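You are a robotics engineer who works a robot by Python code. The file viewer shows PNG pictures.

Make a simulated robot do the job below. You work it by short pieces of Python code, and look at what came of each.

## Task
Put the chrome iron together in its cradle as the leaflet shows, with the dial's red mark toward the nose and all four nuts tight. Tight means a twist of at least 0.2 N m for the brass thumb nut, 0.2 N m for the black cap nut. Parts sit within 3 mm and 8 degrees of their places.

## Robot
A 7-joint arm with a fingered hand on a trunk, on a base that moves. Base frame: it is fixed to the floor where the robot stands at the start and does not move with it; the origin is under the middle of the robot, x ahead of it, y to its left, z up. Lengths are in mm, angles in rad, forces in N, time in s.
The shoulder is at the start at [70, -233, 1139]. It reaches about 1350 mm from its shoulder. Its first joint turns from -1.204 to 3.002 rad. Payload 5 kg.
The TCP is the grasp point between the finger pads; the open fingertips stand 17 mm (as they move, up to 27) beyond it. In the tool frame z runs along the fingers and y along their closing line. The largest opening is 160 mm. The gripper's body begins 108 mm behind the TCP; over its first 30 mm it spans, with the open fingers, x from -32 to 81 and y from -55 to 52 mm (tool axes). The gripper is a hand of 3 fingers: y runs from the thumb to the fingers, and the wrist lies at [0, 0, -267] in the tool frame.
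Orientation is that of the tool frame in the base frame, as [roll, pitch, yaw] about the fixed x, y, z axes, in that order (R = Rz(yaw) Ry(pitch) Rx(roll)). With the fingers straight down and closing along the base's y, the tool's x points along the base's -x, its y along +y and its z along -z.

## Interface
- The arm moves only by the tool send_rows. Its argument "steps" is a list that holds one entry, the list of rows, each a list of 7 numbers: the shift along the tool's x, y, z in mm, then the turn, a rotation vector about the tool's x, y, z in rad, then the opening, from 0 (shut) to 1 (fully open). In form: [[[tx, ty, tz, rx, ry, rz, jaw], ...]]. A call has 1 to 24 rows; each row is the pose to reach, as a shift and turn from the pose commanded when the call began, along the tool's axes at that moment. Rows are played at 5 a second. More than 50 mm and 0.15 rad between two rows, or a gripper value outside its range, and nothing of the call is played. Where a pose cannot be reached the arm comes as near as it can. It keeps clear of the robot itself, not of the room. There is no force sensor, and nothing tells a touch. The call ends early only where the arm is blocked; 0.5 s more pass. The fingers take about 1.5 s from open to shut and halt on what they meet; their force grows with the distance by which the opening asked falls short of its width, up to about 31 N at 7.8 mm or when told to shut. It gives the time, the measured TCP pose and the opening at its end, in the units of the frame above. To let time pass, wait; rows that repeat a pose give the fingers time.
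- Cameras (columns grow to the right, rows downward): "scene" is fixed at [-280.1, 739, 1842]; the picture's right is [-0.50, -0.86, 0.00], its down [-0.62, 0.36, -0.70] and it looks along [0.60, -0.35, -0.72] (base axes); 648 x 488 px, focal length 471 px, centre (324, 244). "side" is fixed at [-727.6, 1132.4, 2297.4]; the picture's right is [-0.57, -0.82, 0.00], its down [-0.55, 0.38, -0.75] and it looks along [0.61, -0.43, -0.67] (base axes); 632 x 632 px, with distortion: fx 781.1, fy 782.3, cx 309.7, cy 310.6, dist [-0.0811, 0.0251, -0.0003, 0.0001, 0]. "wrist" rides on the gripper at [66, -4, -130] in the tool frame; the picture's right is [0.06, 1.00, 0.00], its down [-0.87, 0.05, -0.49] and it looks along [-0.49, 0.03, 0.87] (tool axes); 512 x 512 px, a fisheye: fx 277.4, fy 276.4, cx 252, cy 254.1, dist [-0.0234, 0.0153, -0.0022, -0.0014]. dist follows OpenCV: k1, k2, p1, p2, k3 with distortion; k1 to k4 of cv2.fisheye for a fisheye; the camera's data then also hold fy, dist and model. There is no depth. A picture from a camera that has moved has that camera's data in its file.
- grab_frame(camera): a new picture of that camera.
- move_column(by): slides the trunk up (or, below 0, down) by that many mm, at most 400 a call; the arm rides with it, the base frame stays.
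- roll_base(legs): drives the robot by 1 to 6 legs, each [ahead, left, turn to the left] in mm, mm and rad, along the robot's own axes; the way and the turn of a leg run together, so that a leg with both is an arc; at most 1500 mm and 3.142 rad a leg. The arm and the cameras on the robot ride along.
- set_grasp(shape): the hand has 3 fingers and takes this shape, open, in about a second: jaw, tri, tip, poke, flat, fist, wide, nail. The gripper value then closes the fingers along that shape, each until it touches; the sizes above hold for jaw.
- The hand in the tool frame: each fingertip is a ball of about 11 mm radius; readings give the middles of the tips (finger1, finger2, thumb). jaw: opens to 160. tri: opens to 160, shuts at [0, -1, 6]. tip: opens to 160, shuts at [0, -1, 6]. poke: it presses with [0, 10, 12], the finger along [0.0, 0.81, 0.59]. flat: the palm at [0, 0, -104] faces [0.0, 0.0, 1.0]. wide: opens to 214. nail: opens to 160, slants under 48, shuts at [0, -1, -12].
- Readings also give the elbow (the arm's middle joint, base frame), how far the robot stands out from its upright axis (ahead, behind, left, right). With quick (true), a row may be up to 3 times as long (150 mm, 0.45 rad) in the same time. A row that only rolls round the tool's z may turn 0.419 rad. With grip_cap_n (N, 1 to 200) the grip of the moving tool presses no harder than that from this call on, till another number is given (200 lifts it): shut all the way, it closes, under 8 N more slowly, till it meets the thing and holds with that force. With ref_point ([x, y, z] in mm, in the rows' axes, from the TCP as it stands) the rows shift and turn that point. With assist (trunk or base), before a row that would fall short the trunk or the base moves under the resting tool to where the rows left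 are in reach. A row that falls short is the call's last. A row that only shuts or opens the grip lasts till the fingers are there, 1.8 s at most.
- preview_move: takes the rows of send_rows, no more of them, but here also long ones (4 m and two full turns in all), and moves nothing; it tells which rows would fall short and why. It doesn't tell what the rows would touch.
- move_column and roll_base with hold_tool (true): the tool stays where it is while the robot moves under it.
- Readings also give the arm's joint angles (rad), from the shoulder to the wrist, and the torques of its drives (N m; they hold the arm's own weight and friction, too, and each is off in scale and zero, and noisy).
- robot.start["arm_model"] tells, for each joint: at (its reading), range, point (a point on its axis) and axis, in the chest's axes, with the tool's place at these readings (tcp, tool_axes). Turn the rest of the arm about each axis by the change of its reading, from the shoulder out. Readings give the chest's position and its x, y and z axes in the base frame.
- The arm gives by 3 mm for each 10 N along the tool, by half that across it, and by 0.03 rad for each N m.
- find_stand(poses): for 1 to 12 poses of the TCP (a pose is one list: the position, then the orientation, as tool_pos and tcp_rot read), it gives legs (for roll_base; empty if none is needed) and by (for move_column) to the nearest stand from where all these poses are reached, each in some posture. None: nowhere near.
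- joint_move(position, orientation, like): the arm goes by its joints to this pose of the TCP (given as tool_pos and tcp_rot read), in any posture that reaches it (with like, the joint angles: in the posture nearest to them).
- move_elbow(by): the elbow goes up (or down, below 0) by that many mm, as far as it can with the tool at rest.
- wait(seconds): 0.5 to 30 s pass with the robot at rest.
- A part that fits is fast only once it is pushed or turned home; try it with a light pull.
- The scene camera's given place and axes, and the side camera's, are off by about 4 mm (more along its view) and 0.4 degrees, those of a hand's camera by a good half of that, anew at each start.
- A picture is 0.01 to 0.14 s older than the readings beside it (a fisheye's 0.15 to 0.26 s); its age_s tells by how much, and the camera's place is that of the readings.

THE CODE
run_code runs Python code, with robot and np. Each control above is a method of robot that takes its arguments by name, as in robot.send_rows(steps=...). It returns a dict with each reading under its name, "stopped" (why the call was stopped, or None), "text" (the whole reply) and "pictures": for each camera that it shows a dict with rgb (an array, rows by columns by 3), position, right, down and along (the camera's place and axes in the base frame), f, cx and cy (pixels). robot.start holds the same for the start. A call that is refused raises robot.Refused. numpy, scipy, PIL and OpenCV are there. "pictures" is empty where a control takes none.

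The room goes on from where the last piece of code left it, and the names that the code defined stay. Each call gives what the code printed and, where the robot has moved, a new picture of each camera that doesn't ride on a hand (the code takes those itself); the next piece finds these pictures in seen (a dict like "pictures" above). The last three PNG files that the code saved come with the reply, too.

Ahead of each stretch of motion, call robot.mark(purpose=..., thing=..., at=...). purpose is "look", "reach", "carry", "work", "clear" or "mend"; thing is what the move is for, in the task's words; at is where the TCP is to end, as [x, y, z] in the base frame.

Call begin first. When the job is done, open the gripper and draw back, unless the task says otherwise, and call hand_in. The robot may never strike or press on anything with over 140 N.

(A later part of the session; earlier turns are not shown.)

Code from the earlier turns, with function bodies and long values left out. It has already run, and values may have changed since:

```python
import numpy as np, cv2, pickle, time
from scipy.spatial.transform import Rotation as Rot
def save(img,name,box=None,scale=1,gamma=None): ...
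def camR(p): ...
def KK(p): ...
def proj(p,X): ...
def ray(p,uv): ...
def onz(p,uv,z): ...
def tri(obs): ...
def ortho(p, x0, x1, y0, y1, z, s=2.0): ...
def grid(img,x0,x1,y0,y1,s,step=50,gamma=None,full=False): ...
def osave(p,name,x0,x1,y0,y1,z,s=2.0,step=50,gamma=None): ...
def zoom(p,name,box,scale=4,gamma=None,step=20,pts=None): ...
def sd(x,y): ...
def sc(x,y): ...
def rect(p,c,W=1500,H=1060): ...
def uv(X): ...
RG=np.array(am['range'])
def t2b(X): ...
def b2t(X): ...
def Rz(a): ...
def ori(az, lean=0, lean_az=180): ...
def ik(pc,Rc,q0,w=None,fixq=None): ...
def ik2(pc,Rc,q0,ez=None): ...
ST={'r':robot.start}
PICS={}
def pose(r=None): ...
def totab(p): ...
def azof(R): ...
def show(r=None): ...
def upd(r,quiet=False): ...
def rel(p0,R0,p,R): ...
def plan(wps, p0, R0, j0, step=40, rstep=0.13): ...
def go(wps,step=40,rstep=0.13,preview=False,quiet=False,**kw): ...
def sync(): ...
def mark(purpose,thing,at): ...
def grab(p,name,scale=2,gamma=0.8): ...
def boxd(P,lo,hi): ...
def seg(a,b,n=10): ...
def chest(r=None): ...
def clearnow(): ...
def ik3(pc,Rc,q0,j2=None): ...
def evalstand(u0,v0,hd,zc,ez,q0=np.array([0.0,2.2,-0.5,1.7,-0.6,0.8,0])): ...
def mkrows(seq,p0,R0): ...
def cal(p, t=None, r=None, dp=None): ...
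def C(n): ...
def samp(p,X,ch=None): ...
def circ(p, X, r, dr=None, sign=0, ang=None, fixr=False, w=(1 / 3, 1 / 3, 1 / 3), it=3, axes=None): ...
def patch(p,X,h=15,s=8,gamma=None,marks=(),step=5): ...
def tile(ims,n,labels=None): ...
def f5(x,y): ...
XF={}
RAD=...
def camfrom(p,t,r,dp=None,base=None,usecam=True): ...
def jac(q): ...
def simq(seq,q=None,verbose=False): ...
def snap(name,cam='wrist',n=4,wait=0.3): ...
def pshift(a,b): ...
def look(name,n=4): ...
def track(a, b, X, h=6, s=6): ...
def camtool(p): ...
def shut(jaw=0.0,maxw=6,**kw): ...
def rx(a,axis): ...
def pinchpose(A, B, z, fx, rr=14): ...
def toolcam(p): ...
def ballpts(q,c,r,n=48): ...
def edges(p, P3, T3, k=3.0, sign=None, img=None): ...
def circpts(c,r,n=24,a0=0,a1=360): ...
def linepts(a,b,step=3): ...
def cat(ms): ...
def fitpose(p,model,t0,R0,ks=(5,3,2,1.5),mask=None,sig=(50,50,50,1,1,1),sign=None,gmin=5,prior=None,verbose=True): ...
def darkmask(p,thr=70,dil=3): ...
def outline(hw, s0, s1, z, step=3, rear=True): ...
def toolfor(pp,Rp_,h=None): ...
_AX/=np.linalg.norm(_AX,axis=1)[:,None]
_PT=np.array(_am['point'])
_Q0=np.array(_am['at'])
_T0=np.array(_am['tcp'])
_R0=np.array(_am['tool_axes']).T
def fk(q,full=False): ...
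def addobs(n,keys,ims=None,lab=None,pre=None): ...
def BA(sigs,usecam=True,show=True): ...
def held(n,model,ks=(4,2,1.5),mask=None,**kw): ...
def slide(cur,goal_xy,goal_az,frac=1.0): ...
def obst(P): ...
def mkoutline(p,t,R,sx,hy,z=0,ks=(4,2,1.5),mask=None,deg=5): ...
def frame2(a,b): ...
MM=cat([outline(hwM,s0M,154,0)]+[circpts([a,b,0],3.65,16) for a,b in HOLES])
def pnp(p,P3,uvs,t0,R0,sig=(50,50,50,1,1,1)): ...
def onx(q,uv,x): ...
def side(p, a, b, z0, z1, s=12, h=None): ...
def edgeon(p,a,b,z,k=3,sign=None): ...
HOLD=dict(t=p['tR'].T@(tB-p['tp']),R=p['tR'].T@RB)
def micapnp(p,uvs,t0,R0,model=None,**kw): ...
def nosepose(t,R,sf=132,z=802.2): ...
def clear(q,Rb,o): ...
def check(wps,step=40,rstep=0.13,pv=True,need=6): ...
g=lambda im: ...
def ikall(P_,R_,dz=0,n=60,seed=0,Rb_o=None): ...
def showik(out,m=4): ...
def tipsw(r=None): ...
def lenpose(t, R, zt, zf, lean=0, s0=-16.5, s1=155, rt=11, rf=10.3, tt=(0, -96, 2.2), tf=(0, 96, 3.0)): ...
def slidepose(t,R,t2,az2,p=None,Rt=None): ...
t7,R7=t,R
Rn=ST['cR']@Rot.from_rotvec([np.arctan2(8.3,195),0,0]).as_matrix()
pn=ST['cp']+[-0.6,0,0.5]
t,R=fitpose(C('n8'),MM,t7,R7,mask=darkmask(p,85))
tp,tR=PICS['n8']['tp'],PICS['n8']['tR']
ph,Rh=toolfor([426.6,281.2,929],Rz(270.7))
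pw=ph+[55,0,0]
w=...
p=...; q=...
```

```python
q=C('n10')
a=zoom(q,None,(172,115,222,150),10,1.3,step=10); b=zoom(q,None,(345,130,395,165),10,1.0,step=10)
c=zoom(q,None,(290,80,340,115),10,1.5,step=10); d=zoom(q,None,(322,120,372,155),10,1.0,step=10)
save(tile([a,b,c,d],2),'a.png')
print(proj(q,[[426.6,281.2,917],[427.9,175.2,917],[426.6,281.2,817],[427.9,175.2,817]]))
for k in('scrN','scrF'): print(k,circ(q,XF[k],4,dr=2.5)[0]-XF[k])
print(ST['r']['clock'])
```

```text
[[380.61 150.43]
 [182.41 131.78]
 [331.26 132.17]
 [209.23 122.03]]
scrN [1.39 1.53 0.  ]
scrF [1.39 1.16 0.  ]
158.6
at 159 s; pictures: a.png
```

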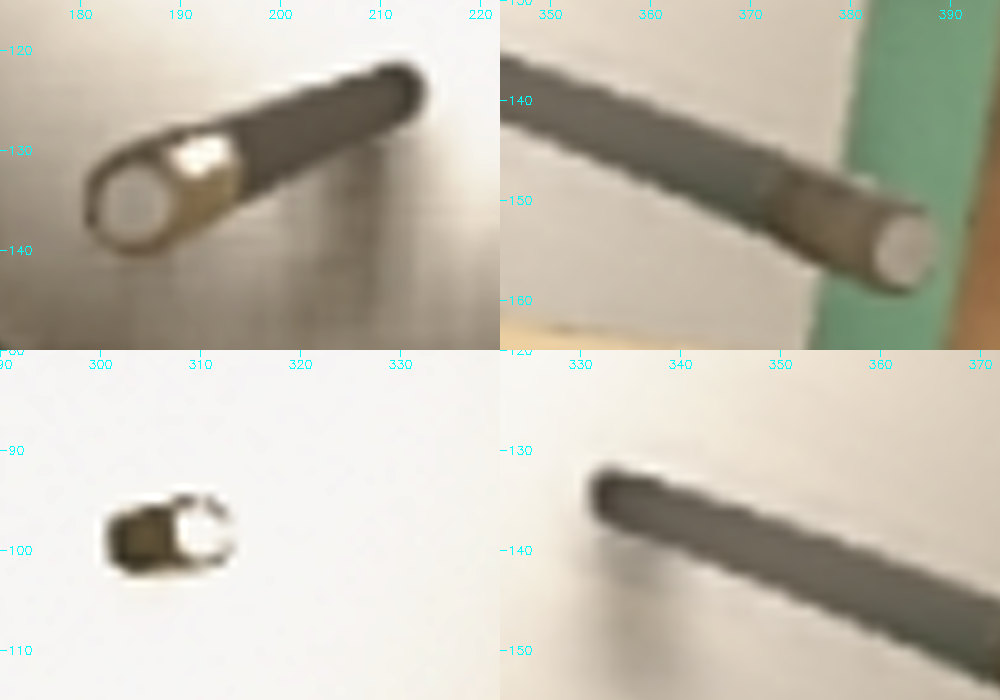

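```python
def studs(q,uvR,uvF,z0=917):
    zs=np.arange(z0-6,z0+6,0.05); d=[np.linalg.norm(onz(q,uvR,z)[0]-onz(q,uvF,z)[0]) for z in zs]; z=zs[np.argmin(abs(np.array(d)-106))]
    return onz(q,uvR,z)[0],onz(q,uvF,z)[0]
A,B=studs(q,(385.3,154.9),(185.3,135.3)); print(A,B,np.degrees(np.arctan2(*(B-A)[1::-1]))%360)
A2,r1,_=circ(q,A,1.9,dr=0.9,sign=-1); B2,r2,_=circ(q,B,1.9,dr=0.9,sign=-1); print(A2,r1,B2,r2)
print(studs(q,(333.4,134.4),(211.6,124.2),817))
tp,tR=PICS['n10']['tp'],PICS['n10']['tR']
hs=[tp+tR@(HOLD['t']+HOLD['R']@[s,0,0]) for s in(0,106)]
print(hs,[circ(q,h,3.7,dr=1.5)[:2] for h in hs])
print('meas-cmd',tp-ST['cp'],azof(tR),azof(ST['cR']))
```

```text
[428.3  283.31 919.55] [429.51 177.34 919.55] 270.6547143033839
[428.37 283.48 919.55] 1.882518238133552 [429.55 177.49 919.55] 1.8146651898261024
(array([428.29, 283.37, 817.25]), array([429.77, 177.37, 817.25]))
[array([482.07, 282.71, 926.3 ]), array([483.92, 176.73, 925.51])] [(array([481.87, 282.51, 926.3 ]), np.float64(3.4931627982692013)), (array([483.79, 176.59, 925.51]), np.float64(3.4949157545763554))]
meas-cmd [ 0.64  1.41 -0.62] 181.00742322097128 180.77641173720716
at 159 s; pictures: none, as the robot has not moved
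```

```python
d=np.array([-53.9,0.85,0]); p0=ST['cp'].copy(); Rn=Rz(-0.4)@ST['cR']
mid=(hs[0]+hs[1])/2; d=d+(Rz(-0.4)@(tp-mid)-(tp-mid))
w=[(p0+d*.42+[0,0,2],None,None),(p0+d*.84+[0,0,3],Rn,None),(p0+d+[0,0,2],None,None),(p0+d,None,None),(p0+d+[0,0,-10.5],None,None,3.6)]
mark('carry','mica sheet',p0+d+[0,0,-95])
go(w); p=snap('n11',wait=0.3,n=3); grab(p,'a.png',2,0.8); q=held('n11',MM); print(ST['r']['fingertips'],ST['r']['opening'])
```

```text
t 160.3 p [429.12 214.54 920.8 ] az 180.49 z [0.011, 0.003, -1.0] open 166.6 stop None
   q [0.211, 2.271, -0.037, 2.246, -1.248, 0.635, 1.62] elb [ 278. -194. 1351.] chest z 988.9 tq [13.18, 33.28, 12.88, -11.47, -0.02, -0.13, 0.22]
   meas-cmd [0.3  1.48 0.28] [-0.29 -0.24  0.11]
   fit n 188/204 med 0.16 px [ 0.27 68.88  5.16] rpy [179.51   0.05 -90.01]
[[14.4, 94.4, 3.8], [-15.2, 94.6, 3.9], [0.6, -97.0, 1.8]] 166.6
at 160 s; pictures: scene, side, a.png
```

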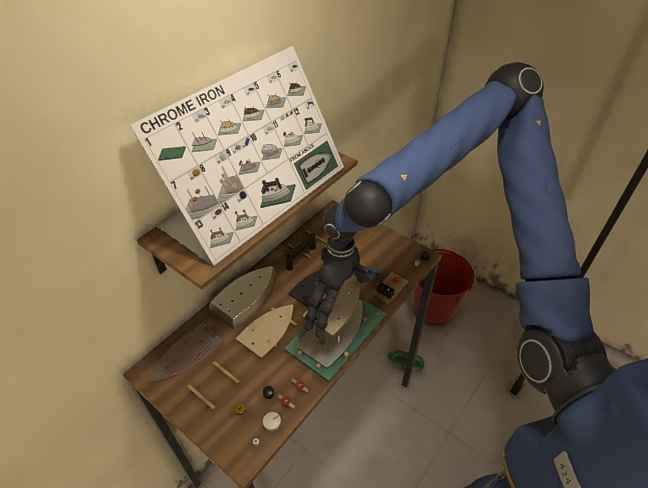

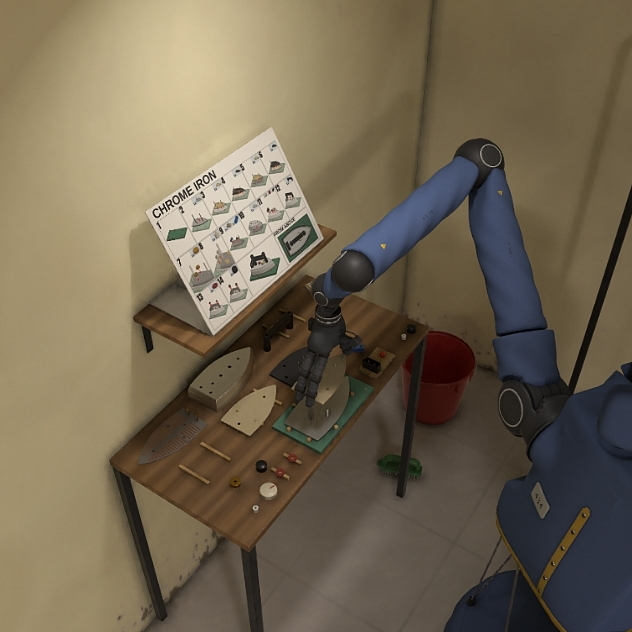

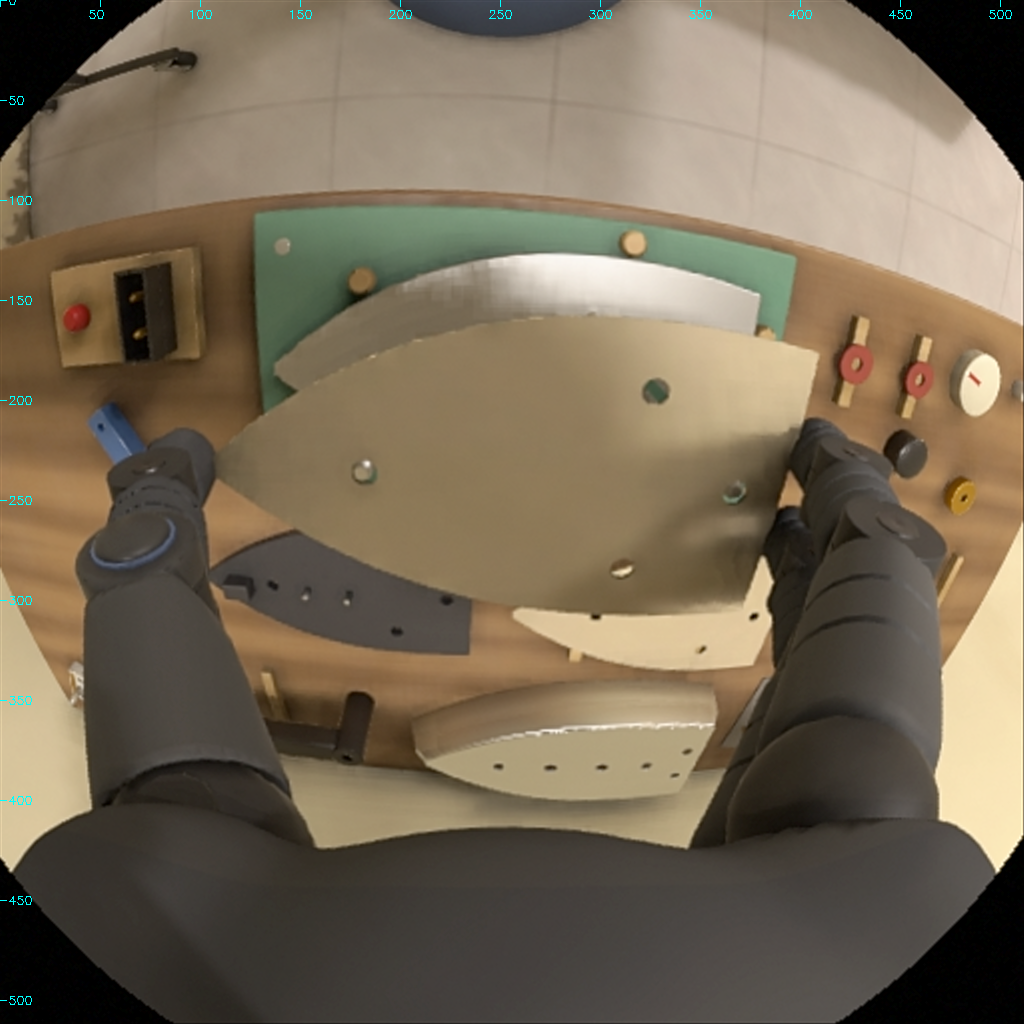

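```python
q=C('n11')
a=zoom(q,None,(167,220,197,250),16,1.0,step=10); b=zoom(q,None,(352,231,382,261),16,1.0,step=10)
save(tile([a,b],2),'a.png')
for k in('scrN',): print(k,circ(q,XF[k],4,dr=2.5)[0]-XF[k])
```

```text
scrN [0.32 0.79 0.  ]
at 160 s; pictures: a.png
```

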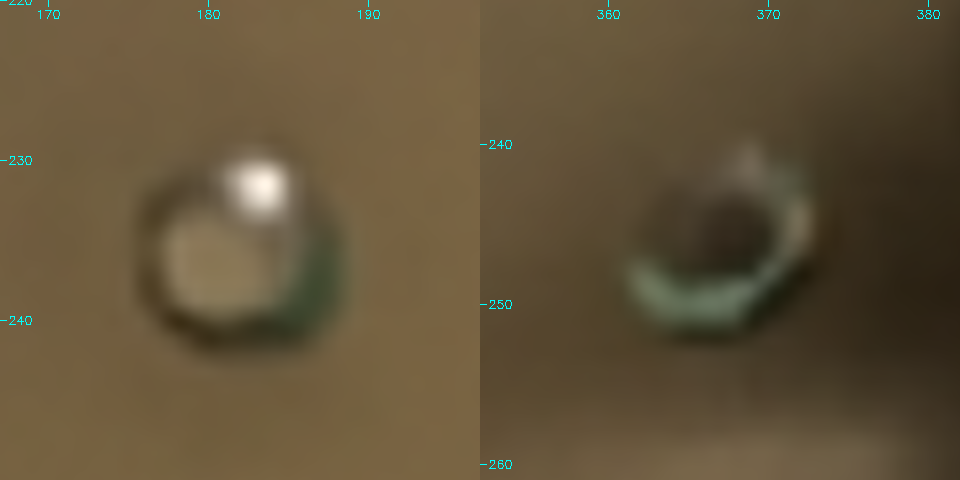

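```python
p0=ST['cp']+[-0.6,-0.3,0]; pe=np.r_[p0[:2],833.5]
w=[(p0+[0,0,-8],None,None),(np.r_[p0[:2],856],None,None,15),(pe,None,None,8)]
go(w); p=snap('n12',wait=0.3,n=3); grab(p,'a.png',2,0.8); q=held('n12',MM); print(ST['r']['fingertips'],ST['r']['opening'])
```

```text
t 162.4 p [428.55 211.11 836.1 ] az 180.21 z [0.011, 0.01, -1.0] open 167.7 stop None
   q [0.169, 2.173, -0.103, 2.314, -1.201, 0.471, 1.681] elb [ 313. -199. 1307.] chest z 988.7 tq [11.31, 32.06, 12.12, -7.73, 1.69, -0.17, 0.04]
   meas-cmd [ 0.32 -1.65  2.6 ] [ 0.11 -0.24 -0.17]
   fit n 160/204 med 0.18 px [ 0.25 68.94  4.43] rpy [-179.89   -0.02  -90.19]
[[14.7, 95.0, 4.4], [-15.2, 94.6, 3.9], [0.5, -96.1, 2.6]] 167.7
at 162 s; pictures: scene, side, a.png
```

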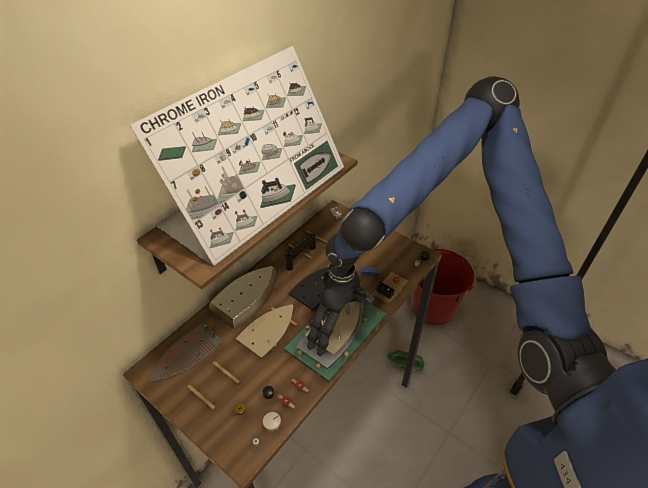

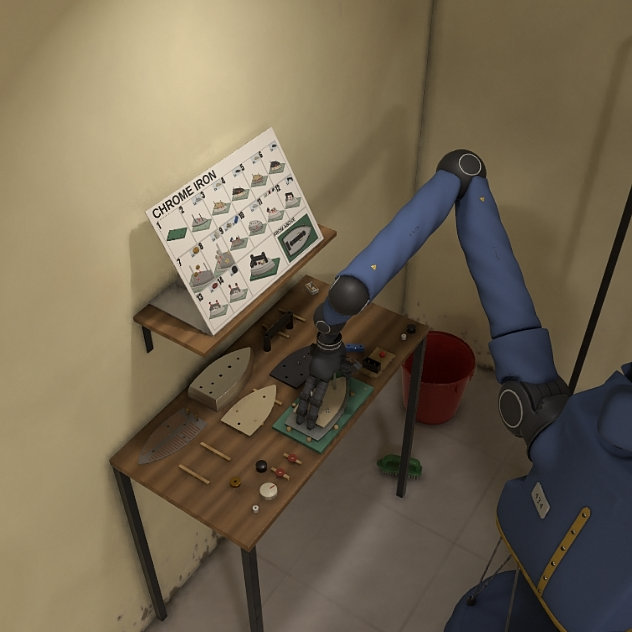

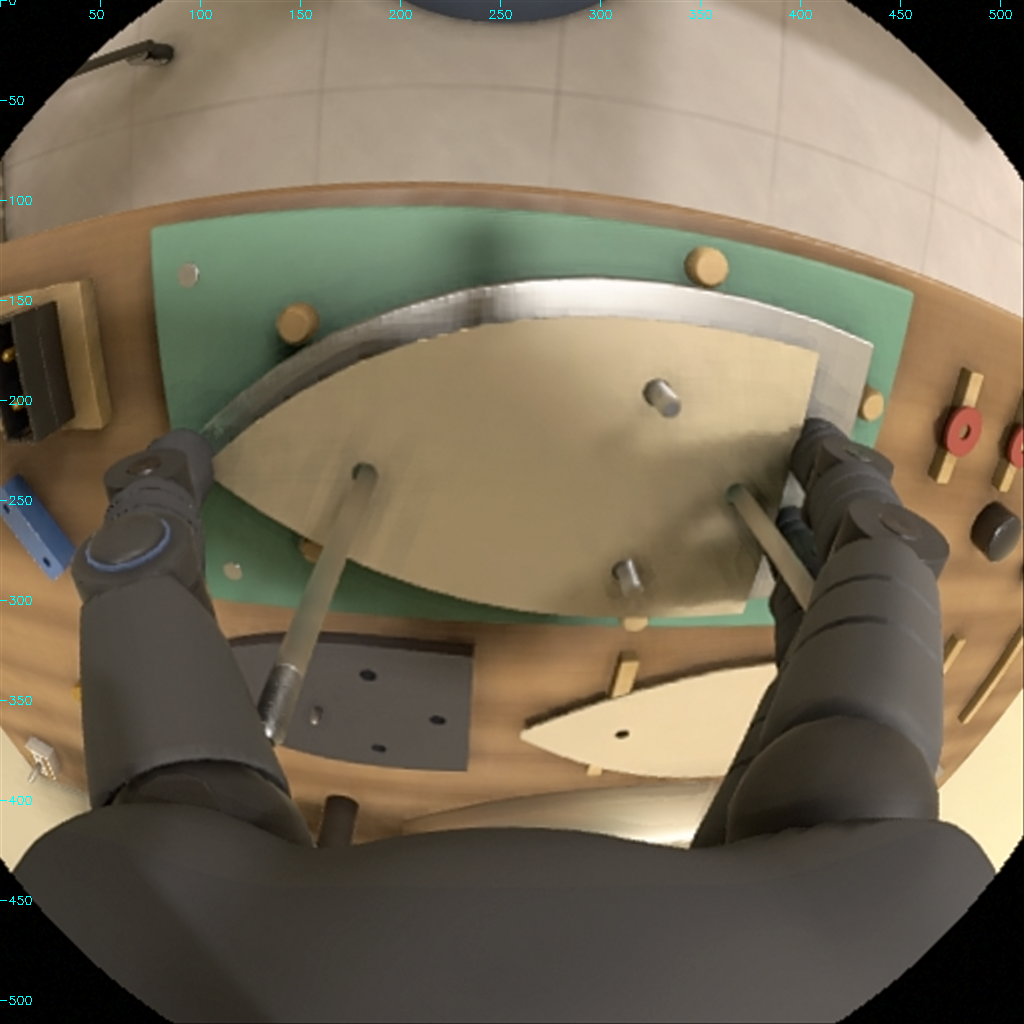

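```python
def famik(P_,R_,dz=0,Rb_o=None,n=40):
    o=[x for x in ikall(P_,R_,dz,n,Rb_o=Rb_o) if x[1][1]>1.57 and x[1][0]<1.2]
    return o
def ikfrom(P_,R_,q0,Rb,o,it=60):
    pc=Rb.T@(P_-o); Rc=Rb.T@R_; q=np.array(q0,float)
    for k in range(it):
        p,R,J=jac(q); e=np.r_[(pc-p)/1000,Rot.from_matrix(Rc@R.T).as_rotvec()]
        if np.linalg.norm(e)<2e-4: return q
        dq=J.T@np.linalg.solve(J@J.T+1e-4*np.eye(6),e); dq*=min(1,0.4/np.abs(dq).max())
        q=np.clip(q+dq,RG[:,0]+.04,RG[:,1]-.04)
    return None
def bestq(P_,R_,Rb,o):
    best=None
    for q2 in(2.1,2.3,2.52):
      for q7 in(-1.5,1.5):
        q=ikfrom(P_,R_,[-0.6,q2,0.3,1.6,-1.0,0.5,q7],Rb,o)
        if q is None or q[1]<1.57: continue
        c,ps=clear(q,Rb,o)
        if best is None or min(c.values())>best[0]: best=(min(c.values()),q,c,ps)
    return best
Rb,o=chest()
for lean in(0,10,15,20,25):
  for dz in(0,150):
    R_=Rot.from_euler('x',-4,degrees=True).as_matrix()@ori(0,lean,180)
    for P_ in(np.array([680,541,800.]),np.array([680,556,830.])):
        b=bestq(P_,R_,Rb,o+[0,0,dz]); print(lean,dz,P_,None if b is None else (b[1],{k:int(v) for k,v in b[2].items()},b[3][5].round()))
```

```text
0 0 [680. 541. 800.] None
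0 0 [680. 556. 830.] None
0 150 [680. 541. 800.] None
0 150 [680. 556. 830.] None
10 0 [680. 541. 800.] None
10 0 [680. 556. 830.] None
10 150 [680. 541. 800.] (array([-0.99,  2.53,  0.41,  1.46, -0.92,  0.38, -1.49]), {'wrist': 51, 'j5': 28, 'fore': -4, 'hand': 61, 'rack': 688}, array([ 634.,  559., 1062.]))
10 150 [680. 556. 830.] None
15 0 [680. 541. 800.] (array([-0.81,  2.53,  0.46,  1.49, -1.1 ,  0.39, -1.55]), {'wrist': 54, 'j5': 30, 'fore': -8, 'hand': 64, 'rack': 675}, array([ 611.,  559., 1057.]))
15 0 [680. 556. 830.] None
15 150 [680. 541. 800.] (array([-0.97,  2.53,  0.41,  1.51, -0.93,  0.27, -1.45]), {'wrist': 54, 'j5': 28, 'fore': -5, 'hand': 64, 'rack': 688}, array([ 611.,  559., 1057.]))
15 150 [680. 556. 830.] (array([-0.97,  2.53,  0.47,  1.48, -0.99,  0.29, -1.48]), {'wrist': 51, 'j5': 47, 'fore': 21, 'hand': 61, 'rack': 687}, array([ 611.,  574., 1087.]))
20 0 [680. 541. 800.] (array([-0.79,  2.53,  0.46,  1.55, -1.1 ,  0.28, -1.51]), {'wrist': 58, 'j5': 33, 'fore': 1, 'hand': 68, 'rack': 674}, array([ 589.,  558., 1050.]))
20 0 [680. 556. 830.] None
20 150 [680. 541. 800.] (array([-0.97,  2.53,  0.42,  1.56, -0.94,  0.16, -1.41]), {'wrist': 58, 'j5': 30, 'fore': 0, 'hand': 68, 'rack': 687}, array([ 589.,  558., 1050.]))
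20 150 [680. 556. 830.] (array([-0.96,  2.53,  0.47,  1.54, -1.  ,  0.18, -1.44]), {'wrist': 54, 'j5': 47, 'fore': 22, 'hand': 64, 'rack': 687}, array([ 589.,  573., 1080.]))
25 0 [680. 541. 800.] (array([-0.79,  2.53,  0.46,  1.6 , -1.11,  0.17, -1.46]), {'wrist': 64, 'j5': 41, 'fore': 14, 'hand': 74, 'rack': 673}, array([ 567.,  558., 1041.]))
25 0 [680. 556. 830.] (array([-0.79,  2.53,  0.53,  1.56, -1.18,  0.19, -1.5 ]), {'wrist': 57, 'j5': 55, 'fore': 27, 'hand': 67, 'rack': 674}, array([ 567.,  573., 1071.]))
25 150 [680. 541. 800.] (array([-0.97,  2.53,  0.43,  1.61, -0.96,  0.04, -1.37]), {'wrist': 64, 'j5': 37, 'fore': 9, 'hand': 74, 'rack': 688}, array([ 567.,  558., 1041.]))
25 150 [680. 556. 830.] (array([-0.96,  2.53,  0.48,  1.58, -1.02,  0.06, -1.4 ]), {'wrist': 57, 'j5': 52, 'fore': 28, 'hand': 67, 'rack': 687}, array([ 567.,  573., 1071.]))
at 162 s; pictures: none, as the robot has not moved
```

```python
_K=[np.array([[0,-a[2],a[1]],[a[2],0,-a[0]],[-a[1],a[0],0]]) for a in _AX]; _K2=[k@k for k in _K]; _I=np.eye(3)
def fk(q,full=False):
    R=_I; t=np.zeros(3); ps=np.empty((7,3)); axs=np.empty((7,3)); d=np.asarray(q)-_Q0; s=np.sin(d); c=1-np.cos(d)
    for i in range(7):
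        ps[i]=R@_PT[i]+t; axs[i]=R@_AX[i]
        R=R@(_I+s[i]*_K[i]+c[i]*_K2[i]); t=ps[i]-R@_PT[i]
    if full: return R@_T0+t,R@_R0,ps,axs
    return R@_T0+t,R@_R0
def jac(q):
    p,R,ps,ax=fk(q,True); d=(p-ps)/1000; J=np.empty((6,7))
    J[0]=ax[:,1]*d[:,2]-ax[:,2]*d[:,1]; J[1]=ax[:,2]*d[:,0]-ax[:,0]*d[:,2]; J[2]=ax[:,0]*d[:,1]-ax[:,1]*d[:,0]; J[3:]=ax.T
    return p,R,J
def ikfrom(P_,R_,q0,Rb,o,it=40,m=0.06):
    pc=Rb.T@(P_-o); Rc=Rb.T@R_; q=np.array(q0,float)
    for k in range(it):
        p,R,J=jac(q); e=np.r_[(pc-p)/1000,cv2.Rodrigues(Rc@R.T)[0][:,0]]
        if np.linalg.norm(e)<5e-4: return q
        w=np.ones(7)
        for _ in range(3):
            dq=w*(J.T@np.linalg.solve((J*w)@J.T+1e-5*np.eye(6),e))
            bad=((q>=RG[:,1]-m-1e-6)&(dq>0))|((q<=RG[:,0]+m+1e-6)&(dq<0))
            if not (bad&(w>.5)).any(): break
            w[bad]=1e-6
        dq*=min(1,0.4/np.abs(dq).max()); q=np.clip(q+dq,RG[:,0]+m,RG[:,1]-m)
    return None
def bestq(P_,R_,Rb,o,q7=None):
    best=None; a=(azof(R_)-azof(Rb)+53-270+180)%360-180; q7=-np.radians(a)
    for q2 in(2.15,2.5):
        q=ikfrom(P_,R_,[-0.4,q2,0.2,1.8,-1.0,0.5,q7],Rb,o)
        if q is None or q[1]<1.57: continue
        c,ps=clear(q,Rb,o)
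        if best is None or min(c.values())>best[0]: best=(min(c.values()),q,c,ps)
    return best
Rx_=lambda a:Rot.from_euler('x',a,degrees=True).as_matrix()
KP={'el':([680,541,800.],Rx_(-4)@ori(0,4,180)),'el2':([670,556,835.],Rx_(-4)@ori(0,4,180)),'crH':([428,212,940.],ori(180)),'crL':([428,212,838.],ori(180)),'crH0':([428,280,940.],ori(330)),
    'mE':([556,565,809.],ori(180,6,90)),'mA':([572,290,815.],ori(180,22,180)),'sp1':([391,560,815.],ori(270)),'cap2':([385,-150,820.],ori(270)),'nut2':([595,-20,815.],ori(270,15,180)),
    'th':([705,-143,815.],ori(270)),'cov':([692,290,825.],ori(180,36,180))}
import time as _t; t0_=_t.time(); res=[]
for bu in(-270,-170,-70):
  for bv in(173,300,420):
    if np.hypot(bu+490,bv-480)<335: continue
    for hd in(53,70,90):
      for z in(989,1150):
        Rb=Rz(hd); o=np.array([bu,bv,z],float); cs={}
        for k,(P_,R_) in KP.items():
            b=bestq(np.array(P_),R_,Rb,o); cs[k]=-99 if b is None else int(b[0])
        res.append((min(cs.values()),bu,bv,hd,z,cs))
for x in sorted(res,key=lambda x:-(x[0]+x[5]['el']))[:25]: print(x)
print(_t.time()-t0_)
```

```text
(-12, -270, 173, 70, 1150, {'el': -2, 'el2': 24, 'crH': 96, 'crL': 87, 'crH0': 96, 'mE': 46, 'mA': 47, 'sp1': 137, 'cap2': 164, 'nut2': 9, 'th': 9, 'cov': -12})
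(-8, -270, 173, 53, 1150, {'el': -8, 'el2': 14, 'crH': 96, 'crL': 87, 'crH0': 96, 'mE': 38, 'mA': 53, 'sp1': 141, 'cap2': 163, 'nut2': 6, 'th': 9, 'cov': -6})
(-27, -270, 173, 53, 989, {'el': -27, 'el2': 2, 'crH': 96, 'crL': 87, 'crH0': 96, 'mE': 32, 'mA': 60, 'sp1': 144, 'cap2': 164, 'nut2': 14, 'th': 9, 'cov': 13})
(-99, -270, 173, 90, 1150, {'el': -9, 'el2': 15, 'crH': -99, 'crL': -99, 'crH0': 96, 'mE': 40, 'mA': 48, 'sp1': 128, 'cap2': -99, 'nut2': 14, 'th': 9, 'cov': -10})
(-99, -270, 173, 70, 989, {'el': -16, 'el2': 15, 'crH': 96, 'crL': 87, 'crH0': 96, 'mE': 46, 'mA': 60, 'sp1': 144, 'cap2': -99, 'nut2': 14, 'th': 7, 'cov': 8})
(-99, -270, 173, 90, 989, {'el': -17, 'el2': 14, 'crH': -99, 'crL': -99, 'crH0': -99, 'mE': 34, 'mA': 60, 'sp1': 131, 'cap2': -99, 'nut2': -99, 'th': -99, 'cov': 7})
(-99, -170, 300, 53, 989, {'el': -19, 'el2': 9, 'crH': -99, 'crL': -99, 'crH0': 96, 'mE': 34, 'mA': -99, 'sp1': 140, 'cap2': -99, 'nut2': 14, 'th': 9, 'cov': 4})
(-99, -170, 300, 90, 1150, {'el': -20, 'el2': 3, 'crH': -99, 'crL': -99, 'crH0': -99, 'mE': 42, 'mA': -99, 'sp1': -99, 'cap2': -99, 'nut2': 14, 'th': 9, 'cov': -17})
(-99, -170, 300, 53, 1150, {'el': -21, 'el2': 6, 'crH': -99, 'crL': -99, 'crH0': -99, 'mE': 41, 'mA': 38, 'sp1': 123, 'cap2': 161, 'nut2': 5, 'th': 9, 'cov': -23})
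(-99, -70, 420, 90, 1150, {'el': -23, 'el2': -6, 'crH': -99, 'crL': -99, 'crH0': -99, 'mE': -99, 'mA': -99, 'sp1': -99, 'cap2': -99, 'nut2': -99, 'th': -99, 'cov': -12})
(-99, -170, 173, 70, 989, {'el': -28, 'el2': 0, 'crH': -99, 'crL': -99, 'crH0': 96, 'mE': 27, 'mA': -99, 'sp1': 125, 'cap2': -99, 'nut2': -99, 'th': 9, 'cov': 5})
(-99, -170, 173, 70, 1150, {'el': -28, 'el2': -2, 'crH': -99, 'crL': -99, 'crH0': -99, 'mE': 38, 'mA': 40, 'sp1': 119, 'cap2': 157, 'nut2': 2, 'th': 9, 'cov': -20})
(-99, -170, 300, 90, 989, {'el': -30, 'el2': -5, 'crH': -99, 'crL': -99, 'crH0': -99, 'mE': 19, 'mA': -99, 'sp1': -99, 'cap2': -99, 'nut2': -99, 'th': -4, 'cov': -99})
(-99, -170, 173, 53, 1150, {'el': -31, 'el2': -8, 'crH': -99, 'crL': -99, 'crH0': -99, 'mE': 26, 'mA': 47, 'sp1': 101, 'cap2': -99, 'nut2': 0, 'th': 9, 'cov': -12})
(-99, -170, 173, 53, 989, {'el': -34, 'el2': -15, 'crH': 95, 'crL': -99, 'crH0': 96, 'mE': 15, 'mA': 61, 'sp1': 103, 'cap2': -99, 'nut2': 14, 'th': 9, 'cov': 10})
(-99, -170, 300, 70, 989, {'el': -34, 'el2': -5, 'crH': -99, 'crL': -99, 'crH0': -99, 'mE': 23, 'mA': -99, 'sp1': 84, 'cap2': -99, 'nut2': -99, 'th': -99, 'cov': 3})
(-99, -170, 173, 90, 1150, {'el': -35, 'el2': -12, 'crH': -99, 'crL': -99, 'crH0': -99, 'mE': 27, 'mA': -99, 'sp1': 68, 'cap2': -99, 'nut2': 8, 'th': 9, 'cov': -23})
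(-99, -70, 300, 90, 1150, {'el': -37, 'el2': -23, 'crH': -99, 'crL': -99, 'crH0': -99, 'mE': 4, 'mA': -99, 'sp1': -99, 'cap2': -99, 'nut2': -99, 'th': -99, 'cov': -99})
(-99, -170, 300, 70, 1150, {'el': -38, 'el2': -10, 'crH': -99, 'crL': -99, 'crH0': -99, 'mE': 33, 'mA': -99, 'sp1': -99, 'cap2': 161, 'nut2': 11, 'th': 9, 'cov': -24})
(-99, -70, 420, 53, 1150, {'el': -38, 'el2': -18, 'crH': -99, 'crL': -99, 'crH0': -99, 'mE': 19, 'mA': -99, 'sp1': -99, 'cap2': 156, 'nut2': 9, 'th': 9, 'cov': -99})
(-99, -70, 300, 53, 1150, {'el': -39, 'el2': -18, 'crH': -99, 'crL': -99, 'crH0': -99, 'mE': 24, 'mA': -99, 'sp1': -99, 'cap2': 145, 'nut2': 0, 'th': 9, 'cov': -99})
(-99, -170, 173, 90, 989, {'el': -41, 'el2': -15, 'crH': -99, 'crL': -99, 'crH0': -99, 'mE': 12, 'mA': -99, 'sp1': 46, 'cap2': -99, 'nut2': -99, 'th': -99, 'cov': 2})
(-99, -70, 420, 53, 989, {'el': -42, 'el2': -14, 'crH': -99, 'crL': -99, 'crH0': -99, 'mE': 22, 'mA': -99, 'sp1': -99, 'cap2': -99, 'nut2': -99, 'th': 9, 'cov': -99})
(-99, -70, 300, 53, 989, {'el': -43, 'el2': -13, 'crH': -99, 'crL': -99, 'crH0': -99, 'mE': 22, 'mA': -99, 'sp1': -99, 'cap2': -99, 'nut2': 14, 'th': 9, 'cov': -99})
(-99, -70, 420, 90, 989, {'el': -43, 'el2': -18, 'crH': -99, 'crL': -99, 'crH0': -99, 'mE': -99, 'mA': -99, 'sp1': -99, 'cap2': -99, 'nut2': -99, 'th': -99, 'cov': -99})
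6.693329095840454
at 162 s; pictures: none, as the robot has not moved
```

```python
def bestq2(P_,R_,Rb,o):
    best=None; rng=np.random.default_rng(1)
    for q3,q5 in((0,0),(0.8,0.8),(1.5,1.3),(-0.8,-0.8),(-1.5,-1.3),(2.0,1.2)):
      for q7 in(-2,0,2):
        q=ikfrom(P_,R_,[1.0,0.1,q3,1.5,q5,-0.8*np.cos(q3),q7],Rb,o,it=30)
        if q is None: continue
        if q[1]>1.57: break
        c,ps=clear(q,Rb,o)
        if best is None or min(c.values())>best[0]: best=(min(c.values()),q,c,ps)
        break
    return best
KP['el3']=([680,597,806.],Rx_(-3)@ori(0,0,180))
for hd in(53,35):
  for z in(1150,1350,1500):
    Rb=Rz(hd); o=np.array([-270,173,z],float); print(hd,z)
    for k,(P_,R_) in KP.items():
        b=bestq2(np.array(P_),R_,Rb,o); print('   ',k,None if b is None else (int(b[0]),b[1],b[3][3].round()))
```

```text
53 1150
    el (7, array([ 1.72, -0.18,  1.84,  1.31,  1.3 ,  0.26, -0.22]), array([ 231.,  572., 1227.]))
    el2 (32, array([ 1.77, -0.2 ,  1.85,  1.31,  1.31,  0.3 , -0.2 ]), array([ 219.,  574., 1253.]))
    crH (96, array([ 1.94, -0.25,  1.56,  2.31,  1.4 ,  0.33,  1.97]), array([ 182.,  562., 1351.]))
    crL (87, array([ 1.77, -0.22,  1.66,  2.31,  1.41,  0.12,  1.97]), array([ 212.,  575., 1263.]))
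    crH0 (96, array([ 2.08, -0.33,  1.77,  2.27,  1.24,  0.36, -0.49]), array([ 118.,  560., 1411.]))
    mE (35, array([ 1.86, -0.34,  2.03,  1.55,  1.2 ,  0.38,  2.87]), array([ 141.,  600., 1291.]))
    mA (55, array([ 1.89, -0.28,  1.94,  2.16,  0.95, -0.2 ,  2.23]), array([ 172.,  582., 1310.]))
    sp1 (57, array([ 1.85,  0.85, -1.92,  1.93, -1.38,  0.13,  0.41]), array([ 502.,  154., 1252.]))
    cap2 (89, array([ 1.82,  0.53,  1.55,  2.3 ,  1.35,  0.09, -0.35]), array([ 475.,  258., 1269.]))
    nut2 (0, array([ 1.93,  0.31,  1.76,  2.1 ,  1.12, -0.1 ,  0.09]), array([ 410.,  359., 1334.]))
    th (-14, array([2.02, 0.63, 1.77, 1.56, 1.1 , 0.37, 0.26]), array([ 474.,  187., 1336.]))
    cov (39, array([ 0.18,  0.66,  0.19,  2.03,  0.62, -1.92, -1.38]), array([303., -33., 729.]))
    el3 (33, array([ 1.83, -0.09,  2.11,  1.17,  1.19,  0.49, -0.17]), array([ 267.,  536., 1282.]))
53 1350
    el (31, array([ 1.41, -0.16,  1.73,  1.15,  1.27, -0.  , -0.06]), array([ 241.,  562., 1258.]))
    el2 (48, array([ 1.49, -0.19,  1.81,  1.2 ,  1.24,  0.08, -0.11]), array([ 232.,  574., 1301.]))
    crH (96, array([ 1.62, -0.2 ,  1.76,  2.27,  1.41, -0.07,  2.01]), array([ 226.,  579., 1373.]))
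    crL (76, array([ 1.75, -0.06,  2.17,  2.2 ,  0.99, -0.17,  2.04]), array([ 284.,  535., 1435.]))
    crH0 (96, array([ 1.99,  1.38, -2.19,  2.22, -1.36, -0.05, -0.89]), array([ 467., -134., 1390.]))
    mE (52, array([ 1.59, -0.31,  2.03,  1.42,  1.11,  0.19,  2.94]), array([ 166.,  609., 1346.]))
    mA (60, array([-0.01,  0.69, -0.1 ,  1.99,  1.22, -1.94, -1.61]), array([ 259., -100.,  920.]))
    sp1 (63, array([ 1.34,  0.85, -1.63,  1.79, -1.37, -0.19,  0.28]), array([ 503.,  159., 1263.]))
    cap2 (104, array([ 1.63,  0.64,  2.03,  2.16,  1.13, -0.22, -0.24]), array([ 500.,  216., 1365.]))
    nut2 (-15, array([ 1.79,  0.47,  2.15,  1.97,  0.84, -0.32,  0.14]), array([ 464.,  303., 1441.]))
    th (-2, array([-1.08,  1.3 ,  0.88,  1.38, -1.34, -0.08, -1.08]), array([ 331., -320., 1275.]))
    cov (39, array([ 0.13,  0.46,  0.1 ,  1.81,  1.38, -1.55, -2.1 ]), array([218.,  21., 861.]))
    el3 (34, array([ 1.63, -0.02,  2.26,  1.06,  0.97,  0.43, -0.21]), array([ 302.,  528., 1366.]))
53 1500
    el (35, array([ 1.24, -0.09,  1.75,  0.92,  1.14, -0.06,  0.09]), array([ 261.,  519., 1313.]))
    el2 (48, array([ 1.34, -0.12,  1.9 ,  1.01,  1.09,  0.06, -0.01]), array([ 256.,  542., 1365.]))
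    crH (96, array([ 0.79,  1.47, -1.25,  2.13, -1.22, -0.29,  1.52]), array([ 440., -187., 1449.]))
    crL (68, array([ 1.61,  0.05,  2.41,  2.01,  0.77, -0.28,  2.14]), array([ 333.,  502., 1497.]))
    crH0 (96, array([ 1.37, -0.32,  1.84,  2.07,  1.37, -0.32, -0.3 ]), array([ 160.,  599., 1387.]))
    mE (74, array([ 0.48,  0.27, -0.23,  1.22,  1.01, -1.92, -1.58]), array([ 240.,  230., 1040.]))
    mA (60, array([ 0.04,  0.23,  0.19,  1.76,  1.37, -1.53, -2.19]), array([ 97.,  55., 959.]))
    sp1 (144, array([ 0.22, -0.11,  0.31,  1.69, -0.52, -1.91, -2.01]), array([ 10., 243., 964.]))
    cap2 (158, array([-1.  ,  0.69,  0.8 ,  1.94, -1.38, -0.53, -1.04]), array([  53., -408., 1257.]))
    nut2 (14, array([ 0.33,  0.09,  1.55,  1.71, -1.41, -1.74, -2.41]), array([133., 179., 977.]))
    th (9, array([ 0.24,  0.42,  1.37,  1.29, -0.72, -1.81, -2.9 ]), array([ 239.,   29., 1022.]))
    cov (39, array([-0.02,  0.3 ,  0.31,  1.69,  0.28, -1.26, -1.17]), array([112.,   2., 970.]))
    el3 (33, array([ 1.44,  0.07,  2.4 ,  0.83,  0.82,  0.46, -0.19]), array([ 335.,  489., 1405.]))
35 1150
    el (-23, array([ 1.89, -0.33,  2.35,  1.13,  0.98,  0.6 , -0.26]), array([ 249.,  453., 1297.]))
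    el2 (1, array([ 1.94, -0.34,  2.39,  1.13,  0.97,  0.65, -0.25]), array([ 239.,  451., 1323.]))
    crH (96, array([ 2.31,  1.03, -2.18,  2.18, -1.4 ,  0.32,  1.68]), array([ 384., -213., 1353.]))
    crL (87, array([ 2.32, -0.31,  2.46,  2.21,  0.7 ,  0.26,  2.06]), array([ 171.,  385., 1499.]))
    crH0 (96, array([ 2.2 ,  0.92, -2.07,  2.11, -1.39,  0.33, -0.87]), array([ 411., -147., 1355.]))
    mE (21, array([ 1.8 ,  0.34, -2.01,  1.27, -1.4 ,  0.32,  1.5 ]), array([ 438.,  200., 1263.]))
    mA (44, array([ 1.86,  0.93, -1.97,  1.99, -1.38, -0.29,  1.65]), array([ 449., -124., 1246.]))
    sp1 (90, array([ 1.76,  0.46, -1.8 ,  1.73, -1.39,  0.15,  0.31]), array([ 457.,  143., 1243.]))
    cap2 (138, array([ 1.86,  0.09,  1.72,  2.29,  1.25,  0.11, -0.2 ]), array([ 402.,  257., 1309.]))
    nut2 (4, array([ 1.97, -0.06,  1.97,  2.04,  1.  , -0.05,  0.23]), array([ 344.,  324., 1359.]))
    th (9, array([ 2.33,  1.34, -2.51,  1.44, -1.4 ,  0.19, -0.92]), array([ 332., -344., 1237.]))
    cov (40, array([ 0.5 ,  0.5 , -0.24,  1.9 ,  0.53, -1.87, -1.3 ]), array([290., -37., 737.]))
    el3 (3, array([ 1.75, -0.28,  2.15,  0.77,  1.33,  0.54,  0.11]), array([ 286.,  440., 1230.]))
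35 1350
    el (-6, array([ 1.58, -0.33,  2.19,  0.95,  0.98,  0.41, -0.13]), array([ 272.,  459., 1335.]))
    el2 (16, array([ 1.67, -0.34,  2.31,  1.01,  0.9 ,  0.49, -0.2 ]), array([ 265.,  464., 1380.]))
    crH (96, array([ 2.13, -0.3 ,  2.47,  2.17,  0.71,  0.1 ,  2.09]), array([ 223.,  414., 1616.]))
    crL (87, array([ 1.95, -0.27,  2.51,  2.1 ,  0.69, -0.03,  2.13]), array([ 265.,  428., 1527.]))
    crH0 (96, array([ 1.66,  0.97, -1.81,  2.07, -1.4 , -0.03, -0.91]), array([ 453., -138., 1376.]))
    mE (14, array([ 1.45,  0.34, -1.78,  1.1 , -1.4 ,  0.  ,  1.39]), array([ 442.,  209., 1283.]))
    mA (60, array([ 0.38, -0.17,  0.57,  1.85, -1.26, -1.95, -0.36]), array([ 67., 221., 847.]))
    sp1 (97, array([ 1.4 ,  0.44, -1.7 ,  1.59, -1.37, -0.15,  0.18]), array([ 456.,  149., 1263.]))
    cap2 (130, array([-1.09,  1.28,  0.79,  2.14, -1.37, -0.28, -0.66]), array([ 138., -485., 1267.]))
    nut2 (14, array([ 0.37, -0.02,  0.97,  1.92, -0.66, -1.94, -2.91]), array([110., 137., 836.]))
    th (9, array([1.78, 0.41, 2.28, 1.41, 0.81, 0.31, 0.31]), array([ 465.,  104., 1438.]))
    cov (39, array([ 0.31,  0.35, -0.21,  1.73,  0.78, -1.52, -1.55]), array([187., -15., 861.]))
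    el3 (18, array([ 1.49, -0.22,  2.11,  0.58,  1.19,  0.46,  0.16]), array([ 314.,  417., 1291.]))
35 1500
    el (7, array([ 1.26, -0.22,  1.8 ,  0.51,  1.11,  0.18,  0.25]), array([ 297.,  396., 1324.]))
    el2 (42, array([ 1.31, -0.29,  1.81,  0.63,  1.13,  0.18,  0.21]), array([ 277.,  428., 1351.]))
    crH (96, array([ 1.12,  1.07, -1.45,  2.  , -1.4 , -0.3 ,  1.5 ]), array([ 413., -206., 1376.]))
    crL (78, array([ 1.67, -0.27,  2.51,  1.92,  0.68, -0.17,  2.24]), array([ 291.,  442., 1530.]))
    crH0 (96, array([ 1.22,  0.95, -1.55,  1.94, -1.39, -0.28, -1.04]), array([ 440., -137., 1381.]))
    mE (74, array([ 0.74, -0.06, -0.41,  0.81,  1.38, -1.75, -2.01]), array([ 219.,  293., 1112.]))
    mA (60, array([ 0.4 , -0.33,  0.47,  1.63,  1.33, -1.04, -2.81]), array([  17.,  296., 1019.]))
    sp1 (144, array([ 0.3 , -0.16, -0.04,  1.51, -0.51, -1.86, -1.95]), array([ 29., 215., 985.]))
    cap2 (144, array([-0.7 ,  1.2 ,  0.23,  1.94, -1.19, -0.44, -0.85]), array([ 136., -464., 1330.]))
    nut2 (14, array([ 0.15,  0.04,  0.83,  1.74, -0.53, -1.63, -2.84]), array([ 36.,  47., 953.]))
    th (9, array([1.59, 0.51, 2.51, 1.23, 0.66, 0.29, 0.3 ]), array([ 476.,   58., 1482.]))
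    cov (39, array([ 0.21,  0.22, -0.07,  1.56,  0.45, -1.23, -1.34]), array([112.,  10., 975.]))
    el3 (33, array([ 1.12, -0.12,  0.27,  0.1 ,  0.81, -1.11,  1.43]), array([ 309.,  367., 1292.]))
at 162 s; pictures: none, as the robot has not moved
```

```python
for hd in(60,65,70,75):
  for z in(1100,1200,1300):
    Rb=Rz(hd); o=np.array([-270,173,z],float); s=[]
    for P_,R_ in [([680,541,800.],Rx_(-6)@ori(0,8,180)),([680,541,800.],Rx_(-6)@ori(0,15,180)),([680,541,800.],Rx_(-6)@ori(0,20,180)),([680,570,806.],Rx_(-3)@ori(0,8,180)),([680,597,806.],Rx_(-3)@ori(0,0,180)),KP['crH'],KP['crL'],KP['cap2'],KP['mA'],KP['mE']]:
        b=bestq(np.array(P_),R_,Rb,o); s.append(None if b is None else int(b[0]))
    print(hd,z,s)
```

```text
60 1100 [0, 5, 12, 8, 20, 96, 87, None, 57, 46]
60 1200 [11, 10, 14, 22, 27, 96, 87, 160, 43, 47]
60 1300 [None, None, None, None, None, 95, 81, 156, 32, 52]
65 1100 [2, 5, 11, 10, 22, 96, 87, None, 55, 46]
65 1200 [12, 11, 14, 23, 27, 96, 87, 161, 41, 47]
65 1300 [18, 18, 19, 30, None, 96, 81, 156, 30, 51]
70 1100 [3, 6, 10, 11, 22, 96, 87, None, 55, 45]
70 1200 [13, 12, 14, 21, 26, 96, 87, 162, 41, 47]
70 1300 [20, 19, 20, 28, 33, 96, 81, 157, 29, 51]
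75 1100 [2, 4, 9, 11, 18, 95, 87, None, 55, 43]
75 1200 [9, 12, 14, 16, 22, 96, 87, 163, 41, 47]
75 1300 [17, 20, 20, 26, 31, 96, 81, 158, 30, 51]
at 162 s; pictures: none, as the robot has not moved
```

```python
mark('clear','mica sheet',ST['cp']+[0,0,300])
go([(ST['cp']+[0,0,2],None,0.87),(ST['cp']+[0,0,12],None,0.97)])
p=snap('n13',wait=0.3,n=3); grab(p,'a.png',2,0.8)
t,R=fitpose(C('n13'),MM,np.array([427.5,281.5,818.5]),Rz(270.7),mask=darkmask(p,85))
```

```text
t 163.3 p [429.36 213.48 843.7 ] az 180.32 z [0.008, 0.006, -1.0] open 190.0 stop None
   q [0.171, 2.185, -0.093, 2.307, -1.206, 0.492, 1.676] elb [ 315. -196. 1310.] chest z 987.2 tq [13.87, 35.63, 13.52, -8.63, 0.07, 0.15, 0.09]
   meas-cmd [ 1.14  0.72 -1.8 ] [-0.12 -0.07 -0.06]
   fit n 178/204 med 0.24 px [427.94 282.92 817.67] rpy [ -0.44   0.11 -89.11]
at 164 s; pictures: scene, side, a.png
```

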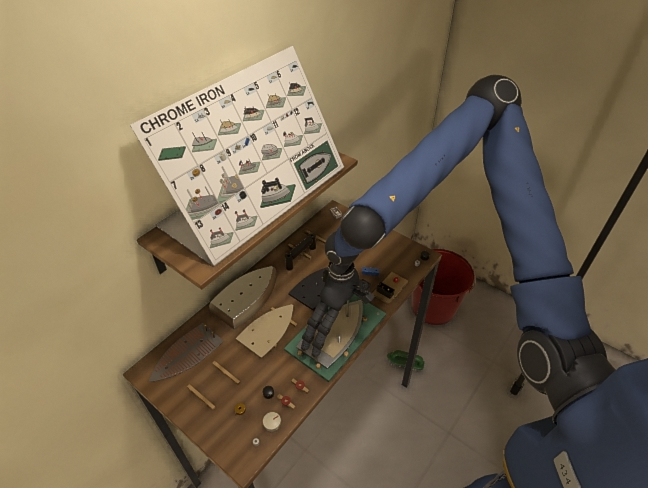

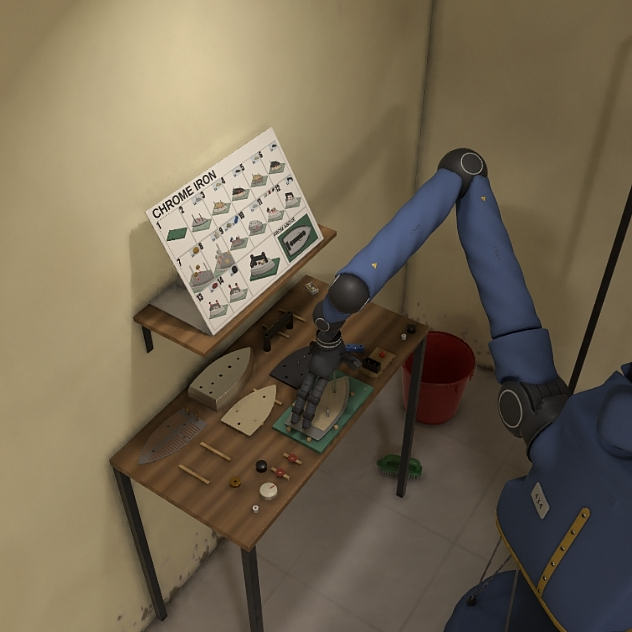

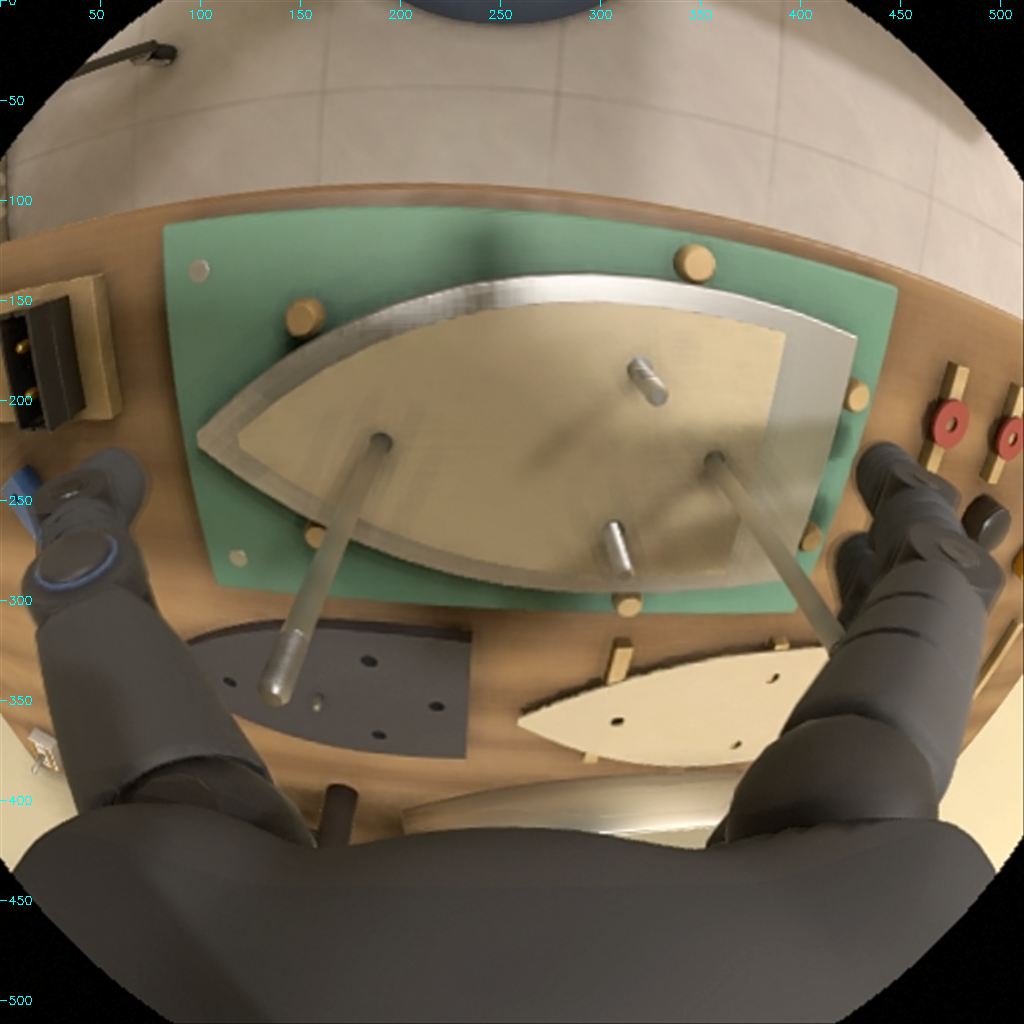

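```python
mark('reach','heating element',[680,541,830])
z0=ST['r']['chest position'][2]
upd(robot.move_column(by=310)); ST['cp']=ST['cp']+[0,0,310]; print(pose()[0]-ST['cp'])
pa=snap('r0',wait=0.3); r_before=ST['r']
upd(robot.roll_base(legs=[[0,0,float(np.radians(16))]])); print(r_before['robot x, y, heading'],ST['r']['robot x, y, heading'],ST['r']['text'][:200])
pb=look('r1'); clearnow()
grab(pa,'a.png',2,0.8); grab(pb,'b.png',2,0.8)
print({k:v.round(1).tolist() for k,v in XF.items()}, RAD)
```

```text
t 168.7 p [ 429.03  213.18 1154.8 ] az 180.43 z [0.012, 0.004, -1.0] open 206.8 stop None
   q [0.171, 2.192, -0.091, 2.309, -1.201, 0.496, 1.677] elb [ 311. -197. 1624.] chest z 1296.8 tq [13.92, 36.06, 13.51, -9.29, -0.01, 0.01, 0.14]
[ 0.8   0.42 -0.7 ]
t 170.1 p [ 388.29  404.88 1154.6 ] az 196.65 z [0.005, 0.011, -1.0] open 206.8 stop None
   q [0.178, 2.19, -0.096, 2.311, -1.201, 0.496, 1.676] elb [ 389.  -20. 1621.] chest z 1296.6 tq [12.36, 34.53, 14.04, -9.54, 0.17, -0.06, 0.16]
[-317.7, 66.0, 1.301] [-321.0, 61.6, 1.581] clock: 170.1
tool_pos: [215.6, 517.9, 1154.6]
tcp_rot: [3.133, 0.008, -2.481]
opening: 206.8
shape: wide
fingertips: [[15.1, 114.3, -8.9], [-15.0, 114.7, -10.3], [-0.6, -116.5, -11.7]]
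joint angles: [
   clearance {'wrist': 254, 'j5': 330, 'fore': 308, 'hand': 227, 'rack': 638} wrist [ 388.  402. 1422.] j5 [ 345.  384. 1504.]
{'scrN': [372.2, 114.0, 810.1], 'scrF': [482.0, 113.7, 810.1], 'pegNN': [388.9, 151.6, 815.1], 'pegNF': [465.3, 152.0, 814.4], 'pegSN': [365.0, 266.7, 815.1], 'pegSF': [490.0, 266.9, 814.8], 'pegRN': [398.2, 336.2, 815.3], 'pegRF': [457.5, 336.7, 814.3], 'ppF': [565.1, 86.2, 805.5], 'ppN': [537.7, 162.4, 805.8], 'ppR': [566.0, 192.2, 805.6], 'ppB': [593.8, 161.9, 805.8], 'mAF': [572.7, 280.4, 806.1], 'mAR': [571.8, 386.2, 806.6], 'mBF': [563.0, 489.8, 805.2], 'mBR': [566.9, 594.1, 807.0], 'blu1': [461.3, -8.8, 811.8], 'blu2': [488.7, 7.7, 811.7], 'nut2': [594.9, -20.2, 809.7], 'nut1': [472.4, 529.1, 808.6], 'sp2': [385.0, -111.7, 810.2], 'sp1': [391.0, 560.3, 809.1], 'cv1': [692.2, 230.3, 835.2], 'cv2': [691.8, 266.3, 835.4], 'cv3': [691.8, 303.1, 836.2], 'cv4': [692.0, 336.6, 835.4], 'hd1': [674.5, 23.9, 847.8], 'hd2': [680.9, 132.3, 843.3], 'stFb': [498.0, -110.1, 804.1], 'stFt': [499.2, -114.4, 900.9], 'stRb': [603.9, -114.2, 805.5], 'stRt': [603.5, -113.6, 906.9], 'ssL': [567.1, -81.3, 838.0], 'nose': [429.6, -106.7, 808.0], 'tabNR': [348.8, -192.8, 796.9], 'tabNL': [349.4, 642.3, 796.7], 'c1': [356.5, 99.7, 809.7], 'c2': [498.7, 100.6, 810.2], 'c3': [356.2, 347.8, 810.4], 'c4': [497.4, 349.2, 809.1]} {'scrN': 4, 'scrF': 4, 'pegNN': 5, 'pegNF': 5, 'pegSN': 5, 'pegSF': 5, 'pegRN': 5, 'pegRF': 5, 'ppF': 3.3, 'ppN': 3.3, 'ppR': 3.3, 'ppB': 3.3, 'mAF': 3.3, 'mAR': 3.3, 'mBF': 3.3, 'mBR': 3.3, 'blu1': 2.8, 'blu2': 2.8, 'nut2': 2.8, 'nut1': 2.8, 'sp2': 2.5, 'sp1': 2.5, 'cv1': 3.5, 'cv2': 4, 'cv3': 4, 'cv4': 3.5}
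at 171 s; pictures: scene, side, a.png, b.png
```

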